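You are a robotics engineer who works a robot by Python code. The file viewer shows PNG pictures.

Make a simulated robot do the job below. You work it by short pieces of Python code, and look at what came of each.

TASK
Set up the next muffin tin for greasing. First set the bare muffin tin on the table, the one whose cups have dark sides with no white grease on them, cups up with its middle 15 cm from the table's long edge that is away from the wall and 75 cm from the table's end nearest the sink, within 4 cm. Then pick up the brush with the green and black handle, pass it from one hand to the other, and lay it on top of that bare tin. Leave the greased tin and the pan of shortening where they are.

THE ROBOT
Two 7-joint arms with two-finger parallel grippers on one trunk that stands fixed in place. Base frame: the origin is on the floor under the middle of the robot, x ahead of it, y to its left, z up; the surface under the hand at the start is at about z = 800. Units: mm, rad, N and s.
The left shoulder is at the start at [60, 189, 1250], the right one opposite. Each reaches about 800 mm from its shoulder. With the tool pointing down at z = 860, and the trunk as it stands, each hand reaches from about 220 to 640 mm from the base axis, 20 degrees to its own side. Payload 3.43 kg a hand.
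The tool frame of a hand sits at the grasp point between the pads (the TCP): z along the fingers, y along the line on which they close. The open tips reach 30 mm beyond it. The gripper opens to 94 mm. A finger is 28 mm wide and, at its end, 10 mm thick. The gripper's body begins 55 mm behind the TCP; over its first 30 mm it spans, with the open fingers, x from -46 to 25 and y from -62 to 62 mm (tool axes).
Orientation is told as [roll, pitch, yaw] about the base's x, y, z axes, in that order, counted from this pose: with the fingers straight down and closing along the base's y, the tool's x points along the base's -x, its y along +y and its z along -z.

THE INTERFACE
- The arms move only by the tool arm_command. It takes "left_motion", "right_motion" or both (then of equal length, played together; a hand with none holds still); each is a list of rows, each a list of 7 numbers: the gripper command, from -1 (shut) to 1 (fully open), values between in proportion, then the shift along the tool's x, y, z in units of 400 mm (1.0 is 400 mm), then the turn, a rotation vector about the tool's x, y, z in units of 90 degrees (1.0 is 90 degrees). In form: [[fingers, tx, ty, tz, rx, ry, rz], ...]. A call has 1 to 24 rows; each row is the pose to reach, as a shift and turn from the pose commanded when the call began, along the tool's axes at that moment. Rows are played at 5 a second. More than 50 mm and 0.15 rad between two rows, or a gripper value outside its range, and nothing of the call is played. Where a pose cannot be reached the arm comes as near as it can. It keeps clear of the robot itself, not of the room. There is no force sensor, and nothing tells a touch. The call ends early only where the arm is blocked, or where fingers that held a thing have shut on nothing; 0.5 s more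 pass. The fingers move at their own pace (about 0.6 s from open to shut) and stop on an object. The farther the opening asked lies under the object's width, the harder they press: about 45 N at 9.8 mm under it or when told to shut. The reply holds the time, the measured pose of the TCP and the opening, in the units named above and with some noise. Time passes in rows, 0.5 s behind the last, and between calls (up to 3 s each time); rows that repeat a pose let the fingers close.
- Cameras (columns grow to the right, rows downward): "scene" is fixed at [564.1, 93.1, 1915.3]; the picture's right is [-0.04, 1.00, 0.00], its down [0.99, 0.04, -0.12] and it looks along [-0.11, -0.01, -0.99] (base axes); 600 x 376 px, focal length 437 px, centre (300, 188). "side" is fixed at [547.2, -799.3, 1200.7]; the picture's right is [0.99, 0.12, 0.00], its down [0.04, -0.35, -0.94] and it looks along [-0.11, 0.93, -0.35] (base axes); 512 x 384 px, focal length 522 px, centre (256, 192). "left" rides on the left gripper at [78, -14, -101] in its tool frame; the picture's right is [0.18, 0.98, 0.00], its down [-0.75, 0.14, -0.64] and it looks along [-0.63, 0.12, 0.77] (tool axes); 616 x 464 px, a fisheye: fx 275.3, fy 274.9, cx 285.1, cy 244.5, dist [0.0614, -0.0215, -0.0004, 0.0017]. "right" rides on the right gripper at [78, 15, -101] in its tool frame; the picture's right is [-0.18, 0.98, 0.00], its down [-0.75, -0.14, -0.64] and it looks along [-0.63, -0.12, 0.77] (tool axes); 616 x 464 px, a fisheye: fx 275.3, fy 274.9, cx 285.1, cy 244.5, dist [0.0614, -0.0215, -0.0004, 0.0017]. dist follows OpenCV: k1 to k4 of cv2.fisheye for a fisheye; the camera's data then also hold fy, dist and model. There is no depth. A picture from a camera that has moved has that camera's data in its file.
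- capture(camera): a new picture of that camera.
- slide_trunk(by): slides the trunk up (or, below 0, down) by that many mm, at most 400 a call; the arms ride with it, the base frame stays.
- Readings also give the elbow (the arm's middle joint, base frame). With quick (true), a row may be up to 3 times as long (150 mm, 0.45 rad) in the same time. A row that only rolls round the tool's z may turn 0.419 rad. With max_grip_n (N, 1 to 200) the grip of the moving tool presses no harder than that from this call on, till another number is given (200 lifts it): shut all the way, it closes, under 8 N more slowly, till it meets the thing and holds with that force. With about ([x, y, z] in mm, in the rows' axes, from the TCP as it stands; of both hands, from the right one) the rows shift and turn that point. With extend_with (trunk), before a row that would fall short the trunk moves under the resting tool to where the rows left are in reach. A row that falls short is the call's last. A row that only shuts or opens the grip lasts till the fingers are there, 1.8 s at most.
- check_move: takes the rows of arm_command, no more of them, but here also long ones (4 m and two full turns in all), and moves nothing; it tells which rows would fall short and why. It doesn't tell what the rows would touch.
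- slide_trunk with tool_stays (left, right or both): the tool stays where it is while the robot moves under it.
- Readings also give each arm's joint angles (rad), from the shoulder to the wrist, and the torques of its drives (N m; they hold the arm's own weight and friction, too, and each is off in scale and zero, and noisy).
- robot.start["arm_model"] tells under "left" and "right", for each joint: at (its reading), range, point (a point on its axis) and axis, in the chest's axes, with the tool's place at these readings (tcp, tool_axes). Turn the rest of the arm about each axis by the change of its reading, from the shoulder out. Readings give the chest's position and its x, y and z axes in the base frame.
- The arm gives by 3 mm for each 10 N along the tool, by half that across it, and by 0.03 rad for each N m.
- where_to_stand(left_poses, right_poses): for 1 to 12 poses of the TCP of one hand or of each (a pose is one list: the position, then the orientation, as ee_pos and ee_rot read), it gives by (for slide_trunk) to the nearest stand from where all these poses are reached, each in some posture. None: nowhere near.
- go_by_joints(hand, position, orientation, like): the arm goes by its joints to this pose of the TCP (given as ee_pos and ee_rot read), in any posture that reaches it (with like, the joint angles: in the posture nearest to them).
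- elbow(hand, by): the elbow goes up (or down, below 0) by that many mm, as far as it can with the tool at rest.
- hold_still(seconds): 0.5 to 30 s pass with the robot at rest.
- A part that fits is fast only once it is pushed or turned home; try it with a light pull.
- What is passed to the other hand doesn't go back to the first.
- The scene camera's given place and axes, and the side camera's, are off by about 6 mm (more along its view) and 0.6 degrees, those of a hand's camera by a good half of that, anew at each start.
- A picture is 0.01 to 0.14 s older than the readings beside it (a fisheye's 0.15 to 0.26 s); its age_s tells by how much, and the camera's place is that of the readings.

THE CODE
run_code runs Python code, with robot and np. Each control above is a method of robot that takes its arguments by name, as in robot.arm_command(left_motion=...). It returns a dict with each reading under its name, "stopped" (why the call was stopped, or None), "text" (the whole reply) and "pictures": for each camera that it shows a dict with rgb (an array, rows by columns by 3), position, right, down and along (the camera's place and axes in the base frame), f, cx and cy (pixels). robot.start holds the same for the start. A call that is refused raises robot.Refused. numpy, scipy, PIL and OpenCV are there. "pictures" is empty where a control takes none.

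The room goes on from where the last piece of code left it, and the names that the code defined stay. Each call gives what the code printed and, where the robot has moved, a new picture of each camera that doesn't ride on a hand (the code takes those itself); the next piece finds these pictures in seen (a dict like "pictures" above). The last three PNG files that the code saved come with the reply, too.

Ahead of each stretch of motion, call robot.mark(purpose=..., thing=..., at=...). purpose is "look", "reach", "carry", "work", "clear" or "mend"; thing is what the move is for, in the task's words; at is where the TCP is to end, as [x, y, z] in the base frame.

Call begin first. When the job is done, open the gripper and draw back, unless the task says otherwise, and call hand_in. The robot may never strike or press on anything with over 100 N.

Request:
begin()

```text
The code runs in /workdir/runs/start0.
time_s: 0.0
left_ee_pos: [471.4, 238.8, 1080.2]
left_ee_rot: [-0.001, 0.003, 0.0]
left_width: 94.1
left_joint angles: [0.122, 0.524, 0.255, 1.684, 0.0, 0.677, -0.124]
left_joint torques: [2.15, -12.49, -7.59, -3.9, -0.12, 0.3, -0.16]
left_elbow: [271.6, 214.8, 1477.5]
right_ee_pos: [385.8, -149.5, 1018.7]
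right_ee_rot: [-0.002, 0.002, -0.001]
right_width: 94.1
right_joint angles: [-0.122, 0.166, 0.883, 1.658, 0.0, 0.435, 0.122]
right_joint torques: [0.33, -10.78, -6.38, -2.39, 0.07, 0.04, 0.08]
right_elbow: [240.0, -164.7, 1452.9]
trunk travel left (down, up): [-822.0, 168.0]
chest position: [2.0, -0.5, 1248.8]
chest axes: [[1.0, -0.0002, -0.0017], [0.0002, 1.0, -0.0003], [0.0017, 0.0003, 1.0]]
at 0 s; pictures: scene, side
```

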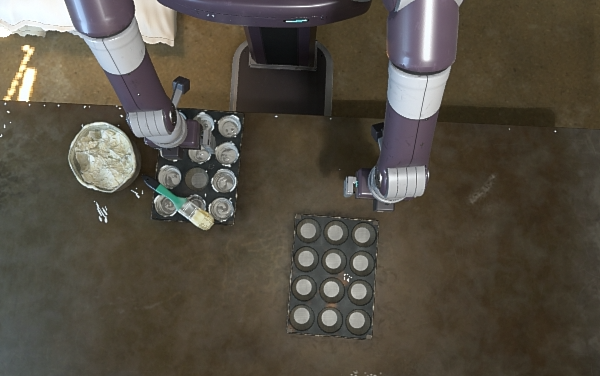

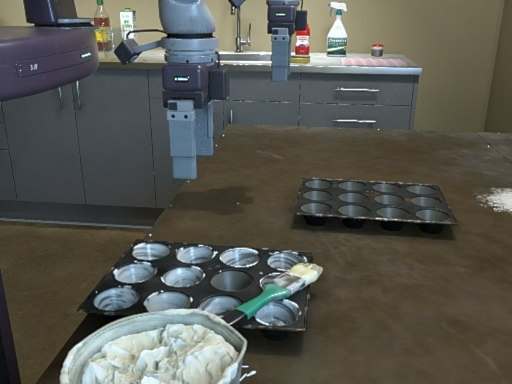

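```python
from PIL import Image
import cv2, json
print(robot.start.keys())
print(robot.start['arm_model'])
P={}
for c in ['scene','side','left','right']:
    r=robot.capture(camera=c)
    p=r['pictures'][c]; P[c]=p
    print(c,{k:v for k,v in p.items() if k!='rgb'})
def sv(p,name,s=2,box=None):
    im=Image.fromarray(np.asarray(p['rgb']).astype(np.uint8))
    if box: im=im.crop(box)
    im.resize((int(im.width*s),int(im.height*s)),Image.LANCZOS).save(name)
sv(P['scene'],'scene0.png',2.5); sv(P['left'],'left0.png',2); sv(P['right'],'right0.png',2)
```

```text
dict_keys(['stopped', 'text', 'time_s', 'left_ee_pos', 'left_ee_rot', 'left_width', 'left_joint angles', 'left_joint torques', 'left_elbow', 'right_ee_pos', 'right_ee_rot', 'right_width', 'right_joint angles', 'right_joint torques', 'right_elbow', 'trunk travel left (down, up)', 'chest position', 'chest axes', 'pictures', 'arm_model'])
{'left': {'at': [0.1227, 0.52412, 0.25569, 1.68407, 0.0, 0.67719, -0.12305], 'range': [[-2.25147, 2.25147], [-0.31416, 2.70526], [-0.45379, 1.65806], [0.03491, 2.56563], [-2.86234, 2.86234], [-2.00713, 0.95993], [-3.00197, 3.00197]], 'point': [[58.1, 188.5, -99.4], [57.9, 188.5, 0.6], [136.5, 198.2, 138.1], [271.6, 214.8, 226.9], [352.4, 224.8, 181.3], [467.1, 239.0, 38.3], [467.2, 239.0, -31.7]], 'axis': [[-0.0017, -0.0003, 1.0], [-0.1224, 0.9925, 0.0001], [-0.1224, 0.9925, 0.0001], [-0.1224, 0.9925, 0.0001], [-0.6237, -0.077, 0.7779], [-0.1225, 0.9925, 0.0], [-0.0023, -0.0003, 1.0]], 'slides': [False, False, False, False, False, False, False], 'tcp': [467.6, 239.0, -166.7], 'tool_axes': [[-1.0, 0.0003, -0.0023], [0.0003, 1.0, 0.0003], [0.0023, 0.0003, -1.0]]}, 'right': {'at': [-0.12165, 0.16511, 0.88244, 1.65876, -0.00017, 0.43459, 0.122], 'range': [[-2.25147, 2.25147], [-0.31416, 2.70526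], [-0.45379, 1.65806], [0.03491, 2.56563], [-2.86234, 2.86234], [-2.00713, 0.95993], [-3.00197, 3.00197]], 'point': [[58.1, -189.1, -99.5], [57.9, -189.2, 0.5], [83.5, -186.0, 157.1], [237.1, -167.3, 206.6], [304.7, -159.0, 142.9], [381.9, -149.5, -23.7], [382.1, -149.5, -93.7]], 'axis': [[0.0017, 0.0003, -1.0], [-0.1214, 0.9926, 0.0001], [-0.1214, 0.9926, 0.0001], [-0.1214, 0.9926, 0.0001], [0.42, 0.0514, -0.906], [-0.1216, 0.9926, 0.0], [0.0024, 0.0003, -1.0]], 'slides': [False, False, False, False, False, False, False], 'tcp': [382.4, -149.5, -228.7], 'tool_axes': [[-1.0, 0.0002, -0.0024], [0.0002, 1.0, 0.0003], [0.0024, 0.0003, -1.0]]}}
scene {'position': array([ 564.1,   93.1, 1915.3]), 'right': array([-0.0442,  0.999 ,  0.    ]), 'down': array([ 0.9924,  0.0439, -0.1151]), 'along': array([-0.1149, -0.0051, -0.9934]), 'f': 436.9, 'cx': 300.0, 'cy': 188.0, 'age_s': 0.098}
side {'position': array([ 547.2, -799.3, 1200.7]), 'right': array([0.9928, 0.1199, 0.    ]), 'down': array([ 0.0417, -0.3455, -0.9375]), 'along': array([-0.1124,  0.9307, -0.348 ]), 'f': 521.7, 'cx': 256.0, 'cy': 192.0, 'age_s': 0.044}
left {'position': array([ 393.6,  225.1, 1180.9]), 'right': array([-1.837e-01,  9.830e-01,  7.000e-04]), 'down': array([0.7546, 0.1406, 0.6409]), 'along': array([ 0.6299,  0.1182, -0.7677]), 'f': 275.3, 'cx': 285.1, 'cy': 244.5, 'fy': 274.9, 'dist': array([ 0.0614, -0.0215, -0.0004,  0.0017]), 'model': 'fisheye', 'age_s': 0.252}
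right {'position': array([ 309.2, -134.9, 1119.9]), 'right': array([1.840e-01, 9.829e-01, 3.000e-04]), 'down': array([ 0.754 , -0.1413,  0.6415]), 'along': array([ 0.6307, -0.1178, -0.7671]), 'f': 275.3, 'cx': 285.1, 'cy': 244.5, 'fy': 274.9, 'dist': array([ 0.0614, -0.0215, -0.0004,  0.0017]), 'model': 'fisheye', 'age_s': 0.224}
at 0 s; pictures: scene0.png, left0.png, right0.png
```

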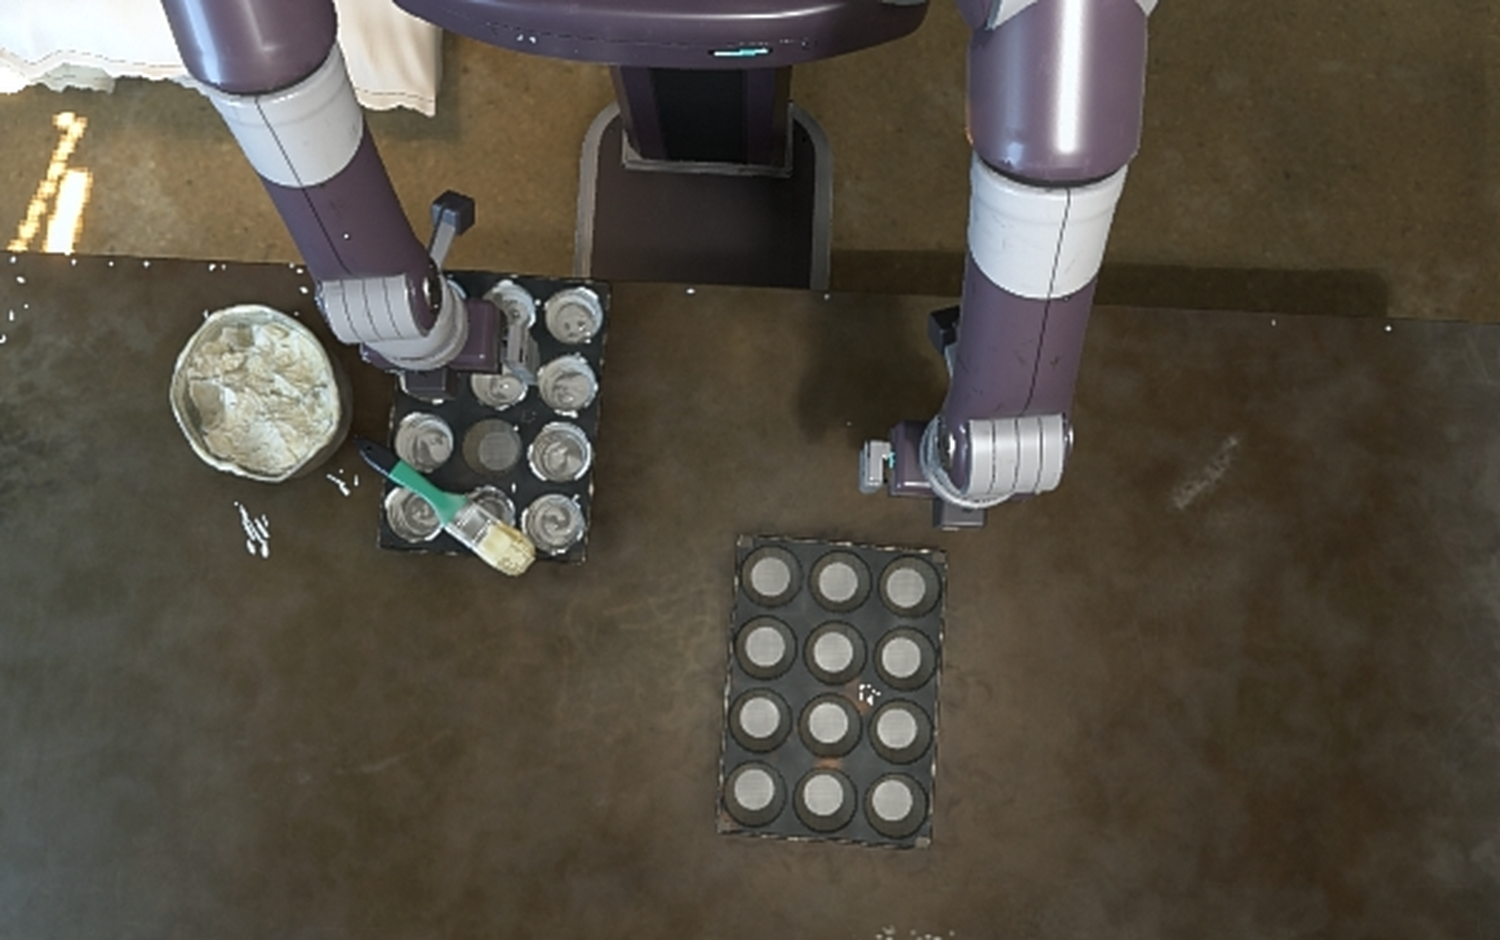

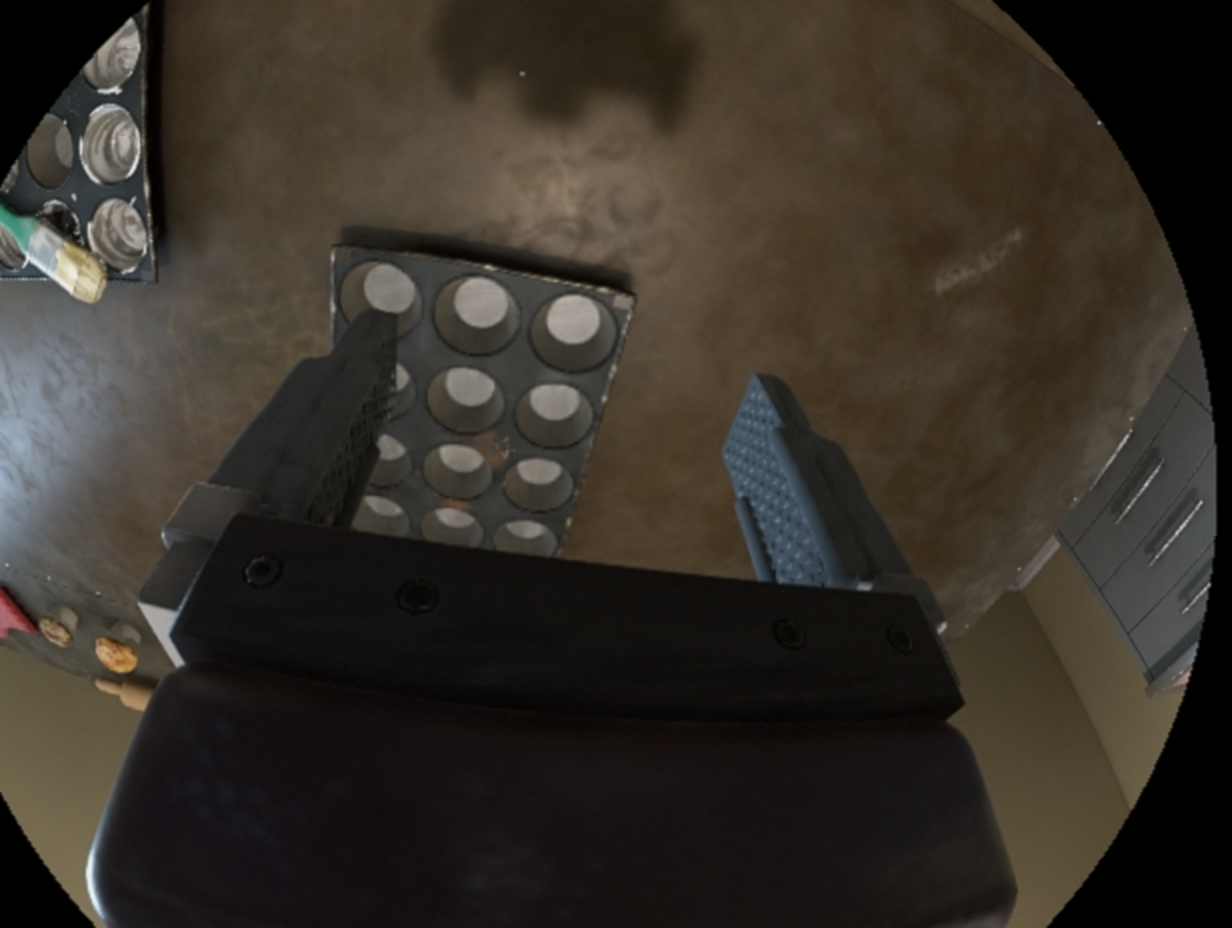

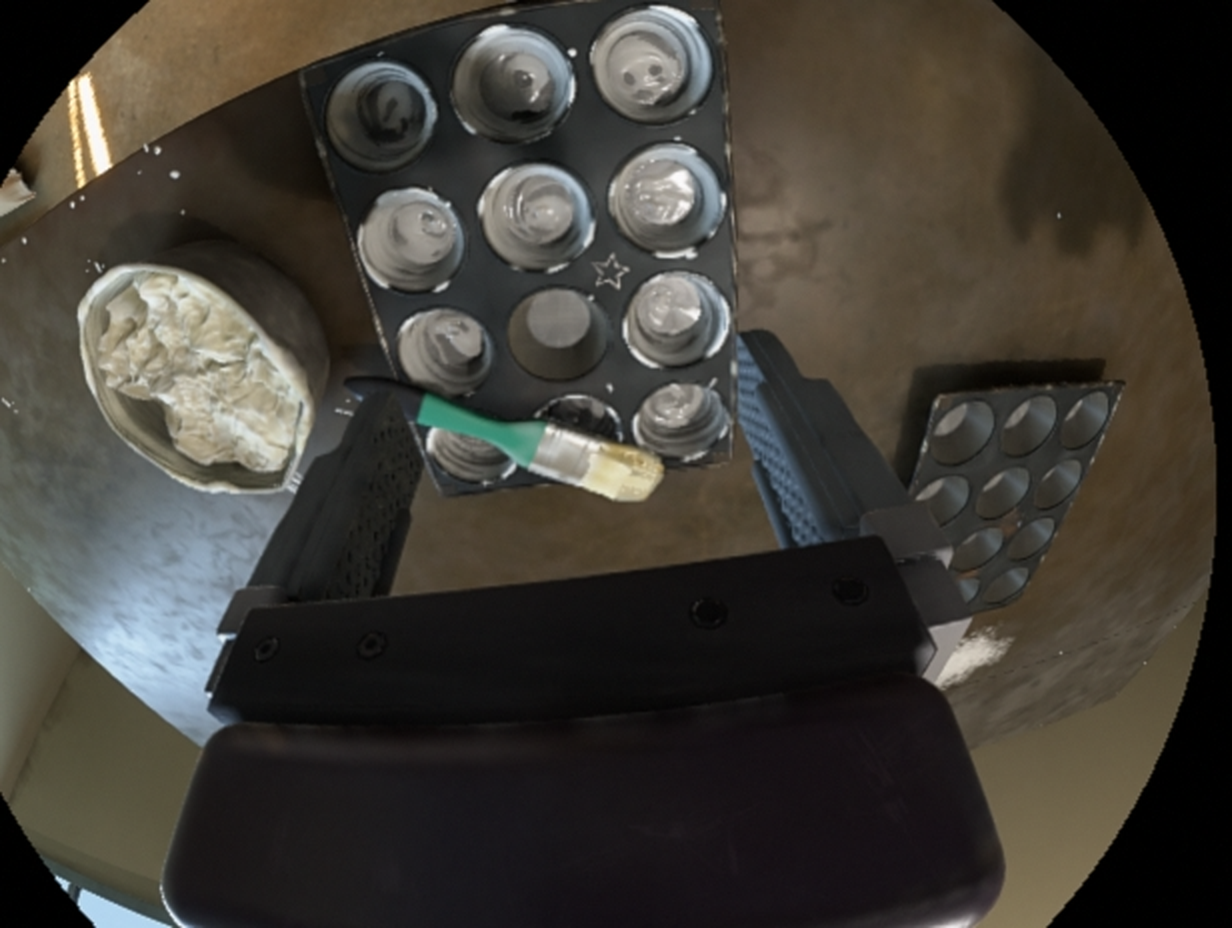

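```python
def ray(p,u,v):
    if p.get('model')=='fisheye':
        K=np.array([[p['f'],0,p['cx']],[0,p['fy'],p['cy']],[0,0,1.]])
        x=(u-p['cx'])/p['f']; y=(v-p['cy'])/p['fy']; rd=np.hypot(x,y); k=p['dist']
        th=rd
        for i in range(30):
            f=th*(1+k[0]*th**2+k[1]*th**4+k[2]*th**6+k[3]*th**8)-rd
            df=1+3*k[0]*th**2+5*k[1]*th**4+7*k[2]*th**6+9*k[3]*th**8
            th-=f/df
        s=np.sin(th)/max(rd,1e-9)
        d=p['right']*x*s+p['down']*y*s+p['along']*np.cos(th)
    else:
        d=p['right']*(u-p['cx'])/p['f']+p['down']*(v-p['cy'])/p['f']+p['along']
    return np.array(p['position'],float),d/np.linalg.norm(d)
def onz(p,u,v,z):
    o,d=ray(p,u,v); return o+d*(z-o[2])/d[2]
def proj(p,X):
    q=np.array(X,float)-p['position']; x,y,z=q@p['right'],q@p['down'],q@p['along']
    if p.get('model')=='fisheye':
        r=np.hypot(x,y); th=np.arctan2(r,z); k=p['dist']
        rd=th*(1+k[0]*th**2+k[1]*th**4+k[2]*th**6+k[3]*th**8)
        return np.array([p['cx']+p['f']*rd*x/r,p['cy']+p['fy']*rd*y/r])
    return np.array([p['cx']+p['f']*x/z,p['cy']+p['f']*y/z])
def tri(obs):
    A=np.zeros((3,3)); b=np.zeros(3); R=[]
    for p,u,v in obs:
        o,d=ray(p,u,v); M=np.eye(3)-np.outer(d,d); A+=M; b+=M@o; R.append((o,M))
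    X=np.linalg.solve(A,b)
    return X,[float(np.linalg.norm(M@(X-o))) for o,M in R]
np.set_printoptions(precision=1,suppress=True)
def avg(c,n=6):
    ims=[]
    for i in range(n):
        p=robot.capture(camera=c)['pictures'][c]; ims.append(np.asarray(p['rgb']).astype(float))
    p=dict(p); p['rgb']=np.mean(ims,0); return p
for c in ['scene','side','left','right']: P[c]=avg(c)
P0=dict(P)
sv(P['side'],'side0.png',3)
sv(P['side'],'side0b.png',6,(270,150,490,260))
sv(P['left'],'left0b.png',5,(420,0,616,340))
```

```text
at 0 s; pictures: side0.png, side0b.png, left0b.png
```

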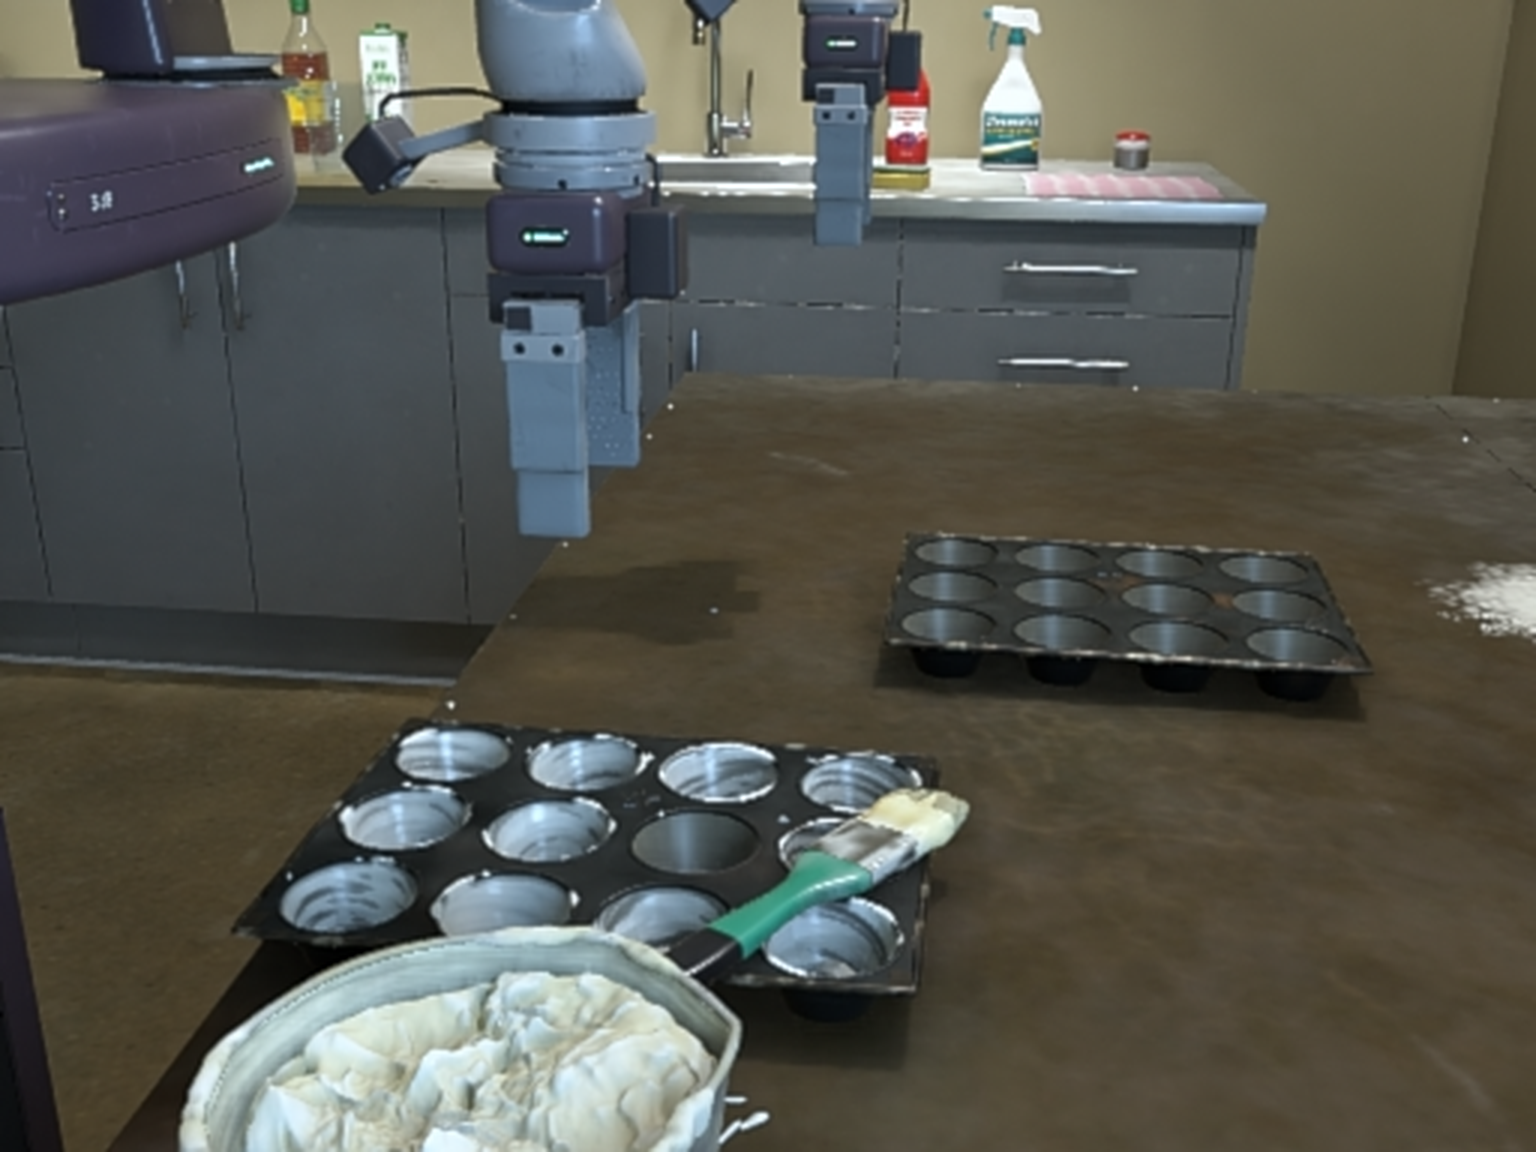

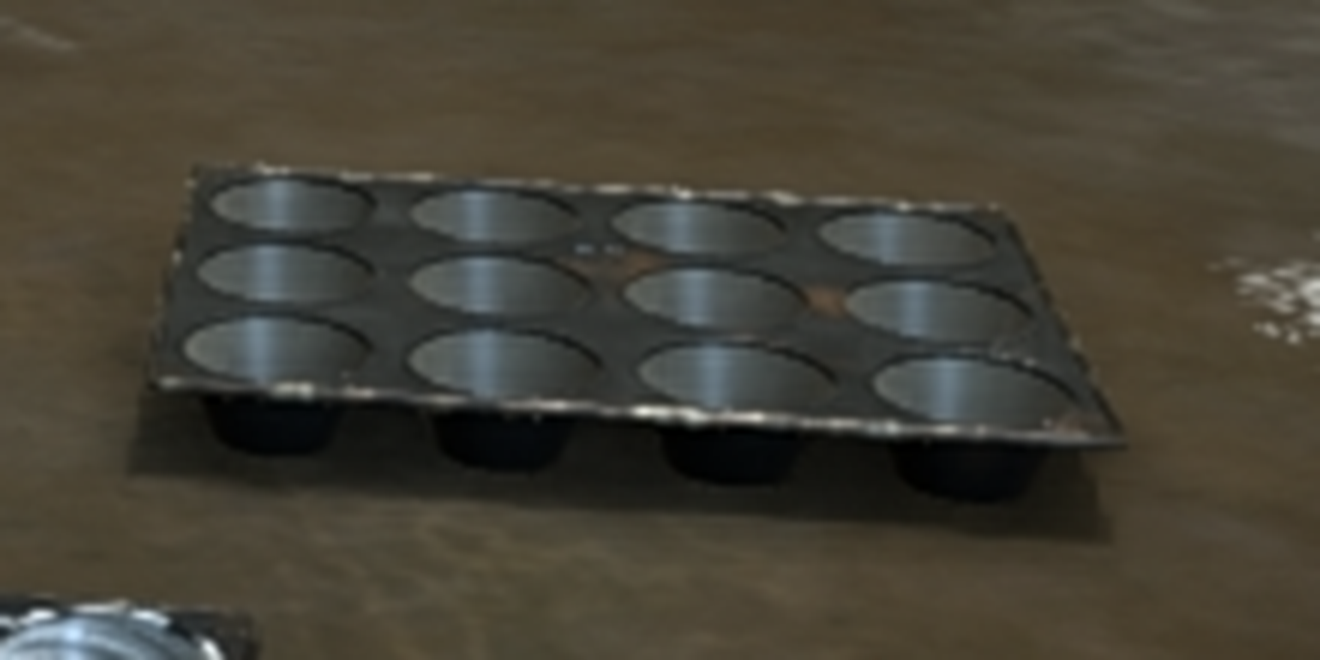

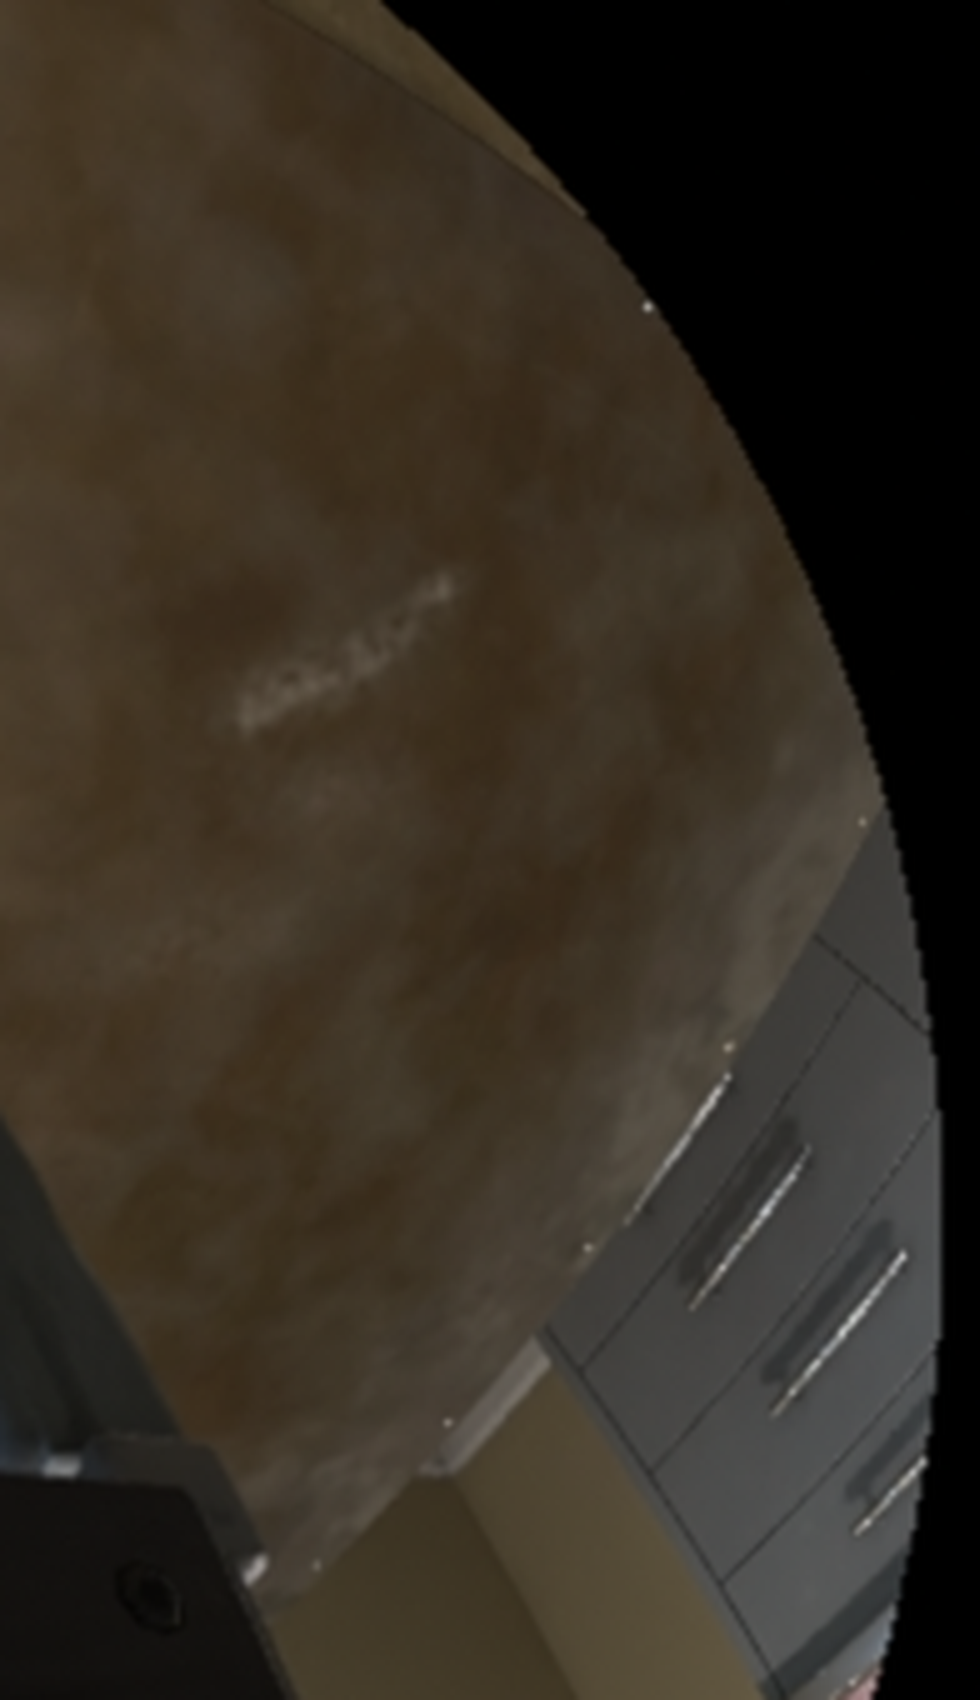

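```python
S,D,L,R=P['scene'],P['side'],P['left'],P['right']
print('tin corners')
for n,obs in {
'near-right':[(S,738/2.5,534/2.5),(D,270+150/6,150+385/6),(L,332/2,245/2),(R,936/2,394/2)],
'near-left':[(S,948/2.5,550/2.5),(D,270+196/6,150+167/6),(L,636/2,295/2),(R,1125/2,381/2)],
'far-right':[(S,716/2.5,833/2.5),(D,270+1127/6,150+443/6)],
'far-left':[(S,931/2.5,849/2.5),(D,270+1008/6,150+208/6)],
'g far-left':[(S,585/2.5,563/2.5),(D,937/3,758/3),(L,157/2,281/2),(R,731/2,463/2)],
'g far-right':[(S,377/2.5,547/2.5),(D,917/3,992/3),(R,442/2,496/2)],
'g near-left':[(S,611/2.5,282/2.5),(D,410/3,718/3)],
'g near-right':[(D,232/3,932/3),(R,299/2,70/2)],
'speck':[(S,849/2.5,424/2.5),(D,714/3,610/3),(L,522/2,74/2),(R,1059/2,215/2)],
'smear a':[(S,1236/2.5,440/2.5),(D,772/3,454/3),(L,420+450/5,580/5)],
'smear b':[(S,1177/2.5,503/2.5),(D,845/3,472/3),(L,420+245/5,720/5)],
}.items():
    print(n,*tri(obs))
for z in [795,800,805]:
    print('z',z)
    print('scene near edge',[onz(S,u/2.5,v/2.5,z) for u,v in [(0,252),(300,265),(700,283),(900,293),(1400,318),(1500,322)]])
    print('side near edge',[onz(D,u/3,v/3,z) for u,v in [(686,373),(560,542),(460,675),(107,1150)]])
    print('side end',[onz(D,u/3,v/3,z) for u,v in [(686,373),(900,379),(1240,390),(1530,399)]])
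    print('left end',[onz(L,420+u/5,v/5,z) for u,v in [(883,810),(815,932),(730,1065),(540,1330),(420,1470),(290,1610)]])
    print('left near',[onz(L,420+u/5,v/5,z) for u,v in [(265,0),(585,213)]])
```

```text
tin corners
near-right [507.7  81.7 829.7] [5.715311723526101, 4.987710614902937, 5.177018835310946, 2.9099011630979703]
near-left [514.  288.4 830.2] [4.485840930421763, 5.096134314355747, 5.526235801407287, 4.654781382941098]
far-right [793.9  69.9 832. ] [2.6298920801535313, 2.6298920801537213]
far-left [800.6 276.8 831.6] [3.5160197855181865, 3.5160197855179747]
g far-left [542.4 -68.4 829.4] [5.223272492361394, 4.682975804756682, 4.9649948456686275, 2.3949793729337916]
g far-right [ 537.5 -273.6  831.2] [7.210830344618117, 5.503840790830868, 4.399075665291829]
g near-left [258.1 -60.8 834.8] [4.736135730642805, 4.7361357306426894]
g near-right [ 256.  -262.4  829. ] [1.8301748551914045, 1.8301748551913295]
speck [387.2 189.9 803.7] [4.729348760222933, 3.060416118716406, 5.040363371441075, 4.481192256360316]
smear a [380.6 586.  802.8] [1.7041145966013467, 2.9890654528703395, 4.549824698431603]
smear b [451.1 525.4 806.2] [1.971646494107675, 4.513439633142203, 4.033008569828674]
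z 795
scene near edge [array([ 237.8, -714.8,  795. ]), array([ 237.9, -396.8,  795. ]), array([238.7,  26. , 795. ]), array([240.2, 236.7, 795. ]), array([244. , 761.7, 795. ]), array([243.6, 866.4, 795. ])]
side near edge [array([242.9, 937.5, 795. ]), array([243.5, 342.7, 795. ]), array([243.3,  82.5, 795. ]), array([ 244.4, -357.5,  795. ])]
side end [array([242.9, 937.5, 795. ]), array([487.4, 936.9, 795. ]), array([859.4, 929.1, 795. ]), array([1161.3,  924.5,  795. ])]
left end [array([346.9, 923.8, 795. ]), array([415.2, 922.2, 795. ]), array([493.4, 918.7, 795. ]), array([666.2, 919.5, 795. ]), array([775.5, 917.9, 795. ]), array([905.5, 919.4, 795. ])]
left near [array([239.9, 455. , 795. ]), array([237.7, 593.2, 795. ])]
z 800
scene near edge [array([ 239.3, -711.2,  800. ]), array([ 239.4, -394.6,  800. ]), array([240.2,  26.3, 800. ]), array([241.7, 236.1, 800. ]), array([245.4, 758.7, 800. ]), array([245. , 862.9, 800. ])]
side near edge [array([246.6, 916.1, 800. ]), array([247.3, 328.6, 800. ]), array([247. ,  71.6, 800. ]), array([ 248.1, -363. ,  800. ])]
side end [array([246.6, 916.1, 800. ]), array([488.1, 915.5, 800. ]), array([855.5, 907.8, 800. ]), array([1153.7,  903.3,  800. ])]
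left end [array([347.5, 914.7, 800. ]), array([414.9, 913.1, 800. ]), array([492.1, 909.7, 800. ]), array([662.7, 910.5, 800. ]), array([770.5, 909. , 800. ]), array([898.9, 910.4, 800. ])]
left near [array([241.9, 452. , 800. ]), array([239.8, 588.4, 800. ])]
z 805
scene near edge [array([ 240.7, -707.6,  805. ]), array([ 240.8, -392.4,  805. ]), array([241.6,  26.6, 805. ]), array([243.1, 235.5, 805. ]), array([246.8, 755.7, 805. ]), array([246.5, 859.5, 805. ])]
side near edge [array([250.4, 894.7, 805. ]), array([251. , 314.6, 805. ]), array([250.8,  60.7, 805. ]), array([ 251.8, -368.4,  805. ])]
side end [array([250.4, 894.7, 805. ]), array([488.8, 894.2, 805. ]), array([851.7, 886.5, 805. ]), array([1146.1,  882. ,  805. ])]
left end [array([348.1, 905.7, 805. ]), array([414.7, 904.1, 805. ]), array([490.8, 900.7, 805. ]), array([659.1, 901.5, 805. ]), array([765.6, 900. , 805. ]), array([892.3, 901.4, 805. ])]
left near [array([243.9, 449.1, 805. ]), array([241.8, 583.6, 805. ])]
at 0 s; pictures: none, as the robot has not moved
```

```python
def projN(p,X):
    q=X-p['position']; x,y,z=q@p['right'],q@p['down'],q@p['along']
    if p.get('model')=='fisheye':
        r=np.hypot(x,y)+1e-9; th=np.arctan2(r,z); k=p['dist']
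        rd=th*(1+k[0]*th**2+k[1]*th**4+k[2]*th**6+k[3]*th**8)
        return p['cx']+p['f']*rd*x/r,p['cy']+p['fy']*rd*y/r
    return p['cx']+p['f']*x/z,p['cy']+p['f']*y/z
def ortho(p,x0,x1,y0,y1,z,s=3,grid=20,gain=1.0):
    xs=np.arange(x0,x1,1/s); ys=np.arange(y0,y1,1/s)
    Y,X=np.meshgrid(ys,xs); W=np.stack([X,Y,np.full_like(X,z)],-1)
    u,v=projN(p,W)
    im=cv2.remap(np.asarray(p['rgb']).astype(np.float32),(u-0.5).astype(np.float32),(v-0.5).astype(np.float32),cv2.INTER_CUBIC)
    im=np.clip(im*gain,0,255).astype(np.uint8).copy()
    if grid:
        ov=im.copy()
        for x in range(int(np.ceil(x0/grid))*grid,int(x1),grid):
            cv2.line(ov,(0,int((x-x0)*s)),(im.shape[1],int((x-x0)*s)),(255,255,0),1)
        for y in range(int(np.ceil(y0/grid))*grid,int(y1),grid):
            cv2.line(ov,(int((y-y0)*s),0),(int((y-y0)*s),im.shape[0]),(255,255,0),1)
        im=cv2.addWeighted(ov,0.25,im,0.75,0)
        for x in range(int(np.ceil(x0/grid))*grid,int(x1),grid): cv2.putText(im,str(x),(2,int((x-x0)*s)-2),0,0.4,(255,255,0),1)
        for y in range(int(np.ceil(y0/grid))*grid,int(y1),grid): cv2.putText(im,str(y),(int((y-y0)*s)+2,12),0,0.4,(255,255,0),1)
    return im
Image.fromarray(np.hstack([ortho(p,400,580,-330,-90,840,3.3,gain=1.4) for p in (S,R)])).save('o1.png')
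Image.fromarray(np.hstack([ortho(p,480,820,50,310,831,3,gain=1.6) for p in (S,L)])).save('o2.png')
sv(D,'side_br.png',9,(205,245,335,345))
print(robot.where_to_stand(left_poses=[[654,179,845,0,0,1.57],[654,179,890,0,0,1.57],[393,160,845,0,0,1.57]])['text'])
print(robot.where_to_stand(left_poses=[[620,179,845,0,0,1.57],[620,179,890,0,0,1.57]])['text'])
print(robot.where_to_stand(left_poses=[[586,179,845,0,0,1.57],[586,179,890,0,0,1.57]])['text'])
```

```text
by: None
by: None
by: -100.0
at 0 s; pictures: scene, side, o1.png, o2.png, side_br.png
```

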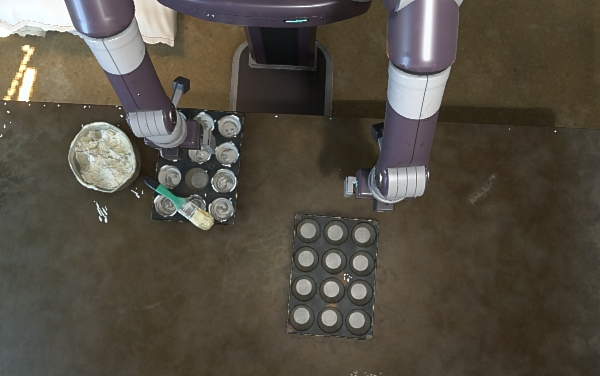

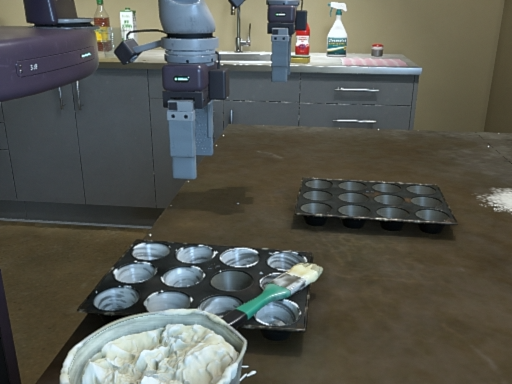

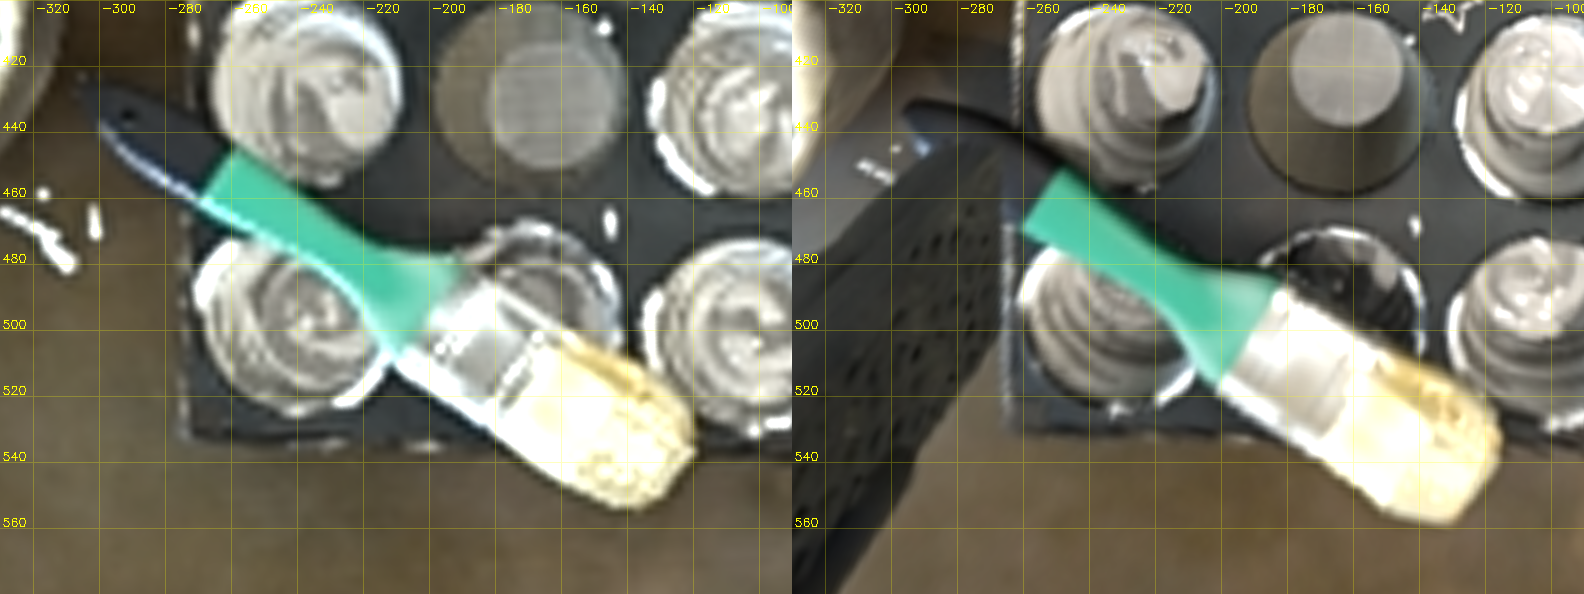

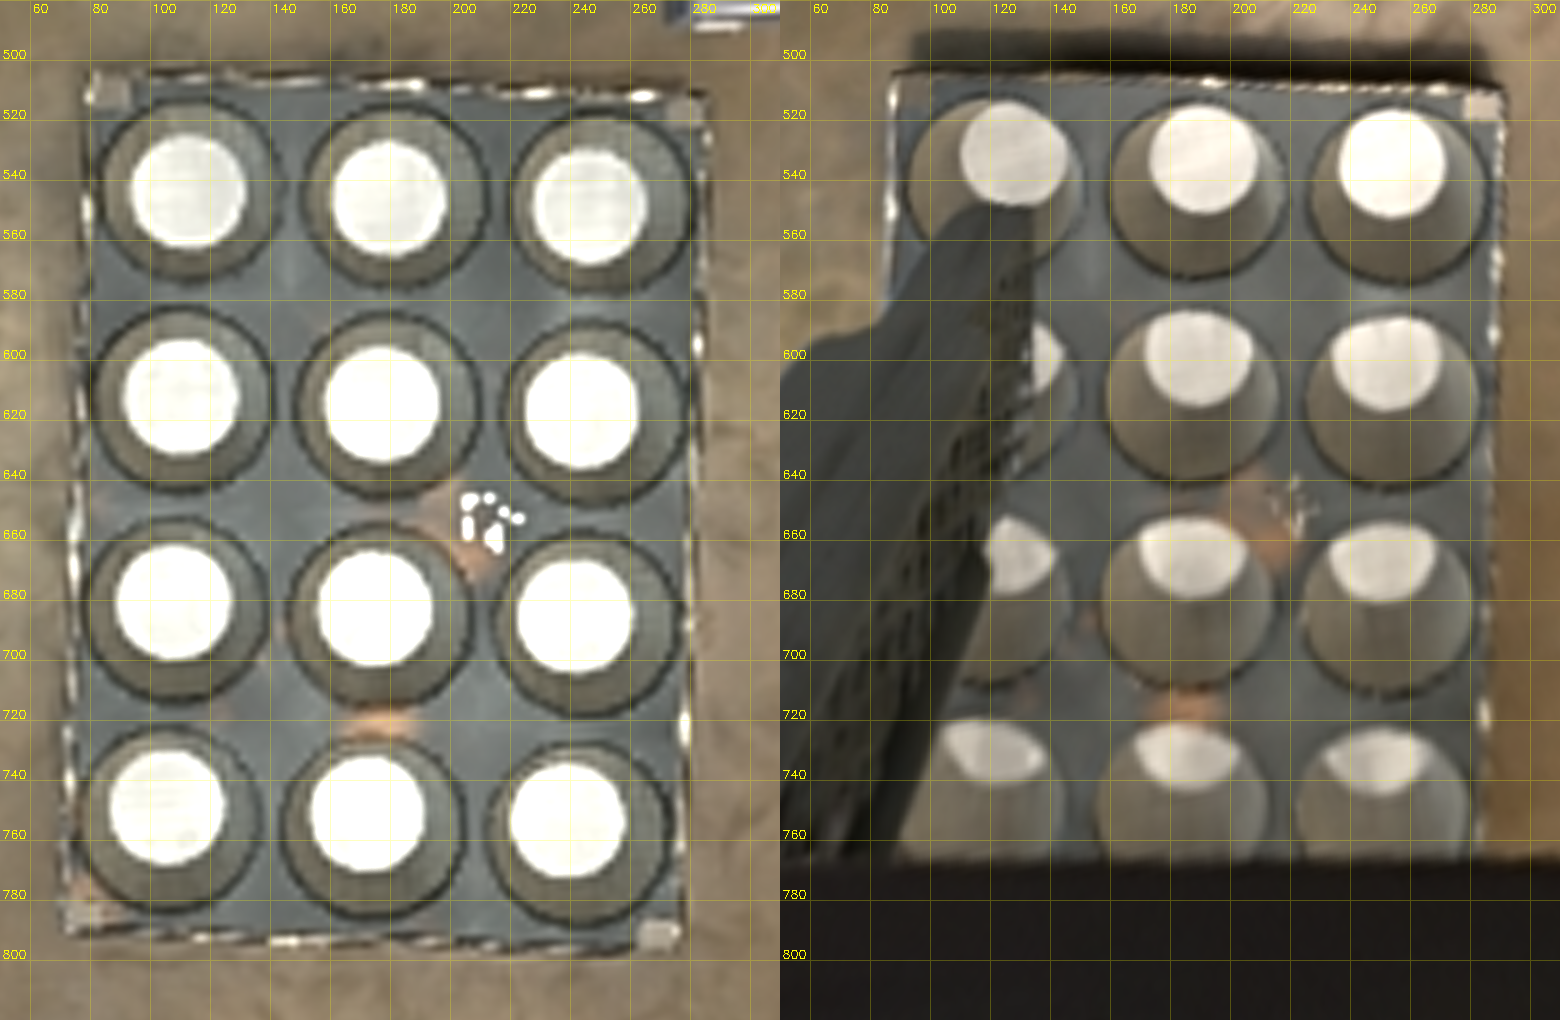

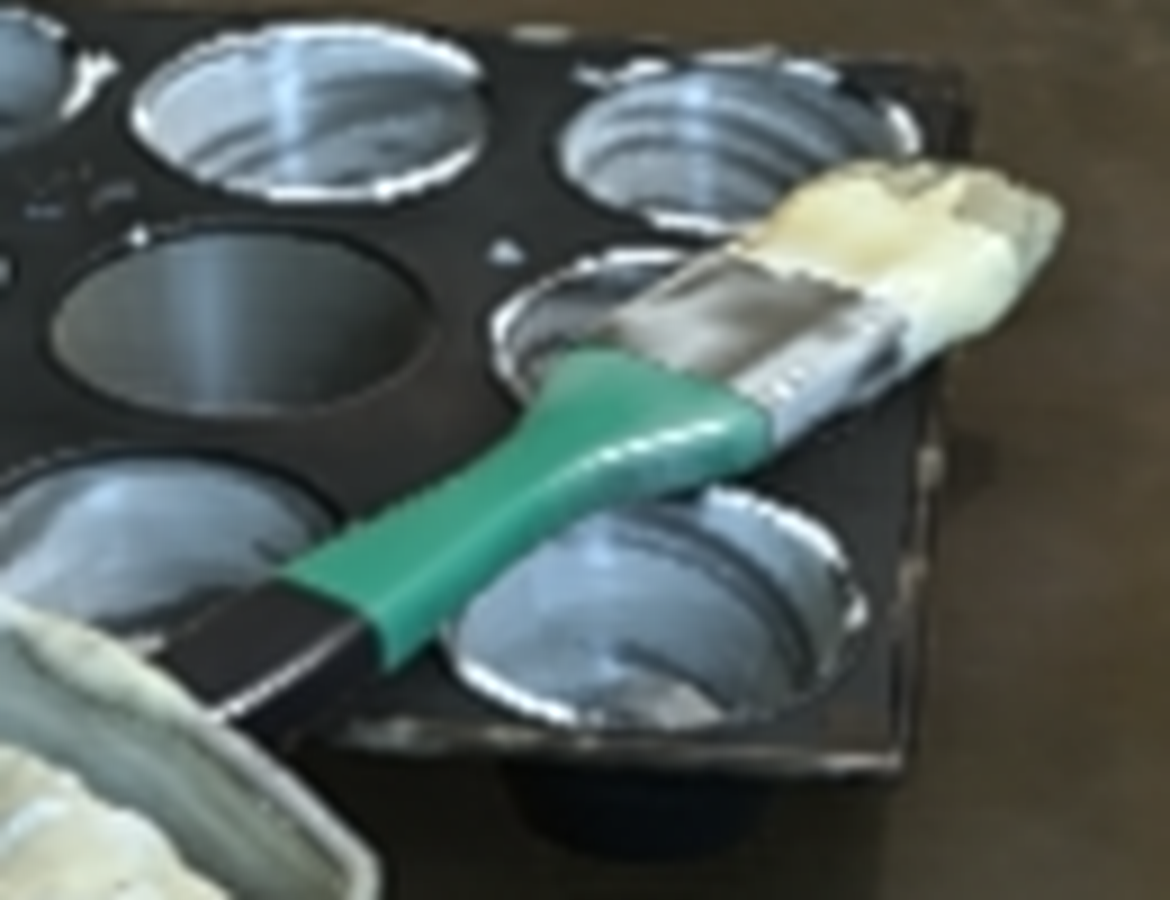

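```python
from scipy.spatial.transform import Rotation as Ro, Slerp
from scipy.optimize import least_squares
R0=np.diag([-1.,1,-1])
def Rm(rpy): return Ro.from_euler('xyz',rpy).as_matrix()@R0
def rpy(Rt): return Ro.from_matrix(Rt@R0.T).as_euler('xyz')
rad=np.radians
st=robot.start
CMD={h:(np.array(st[h+'_ee_pos'],float),Rm(st[h+'_ee_rot'])) for h in ('left','right')}
def row(h,p,Rt,g):
    p0,Rc=CMD[h]
    return [float(g)]+list(Rc.T@(np.array(p)-p0)/400)+list(Ro.from_matrix(Rc.T@Rt).as_rotvec()/(np.pi/2))
for t in (10,15,20,25):
    tip=np.array([616,217,812.]); Rt=Rm([0,-rad(t),-0.03]); tcp=tip-30*Rt[:,2]
    print(t,tcp,robot.where_to_stand(left_poses=[list(tcp)+list(rpy(Rt)),list(tcp+[-257,-22,0])+list(rpy(Rt))])['text'])
    print(robot.check_move(left_motion=[row('left',tcp+[0,0,50],Rt,0),row('left',tcp,Rt,0),row('left',tcp+[-257,-22,0],Rt,0)])['text'])
def draw(p,pts,name,s=3,box=None,gain=1.5):
    im=np.clip(np.asarray(p['rgb']).astype(float)*gain,0,255).astype(np.uint8)
    if box is None: box=(0,0,im.shape[1],im.shape[0])
    im=np.array(Image.fromarray(im).crop(box).resize((int((box[2]-box[0])*s),int((box[3]-box[1])*s)),Image.LANCZOS))
    for X in pts:
        u=(proj(p,X)-box[:2])*s; cv2.circle(im,(int(u[0]),int(u[1])),3,(255,0,0),-1)
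    if name: Image.fromarray(im).save(name)
    return im
def tips(pos,Rt,w): return [pos+Rt@np.array([a,b*(w/2+c),30]) for a in(-14,14) for b in(-1,1) for c in (0,10)]
a=draw(L,tips(*CMD['left'],94),None,5,(140,130,440,260),2); b=draw(R,tips(*CMD['right'],94),None,5,(140,130,440,260),2)
Image.fromarray(np.vstack([a,b])).save('t1.png')
draw(D,tips(*CMD['left'],94)+tips(*CMD['right'],94),'t2.png',6,(100,0,320,200),1.2);
```

```text
10 [610.8 217.2 841.5] by: -200.0
every row is in reach
15 [608.2 217.2 841. ] by: -200.0
left hand would fall short: row 3 (row 3: joint 3 at its end (1 is at the shoulder); short by 53.0 mm and 0.0 rad; another posture of the arm reaches the last pose; with extend_with the robot looks for a place from which the rows are in reach)
20 [605.7 217.3 840.2] by: -200.0
left hand would fall short: row 3 (row 3: joint 3 at its end (1 is at the shoulder); short by 96.0 mm and 0.0 rad; another posture of the arm reaches the last pose; with extend_with the robot looks for a place from which the rows are in reach)
25 [603.3 217.4 839.2] by: -100.0
left hand would fall short: row 3 (row 3: joint 3 at its end (1 is at the shoulder); short by 137.0 mm and 0.0 rad; another posture of the arm reaches the last pose; with extend_with the robot looks for a place from which the rows are in reach)
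at 0 s; pictures: scene, side, t1.png, t2.png
```

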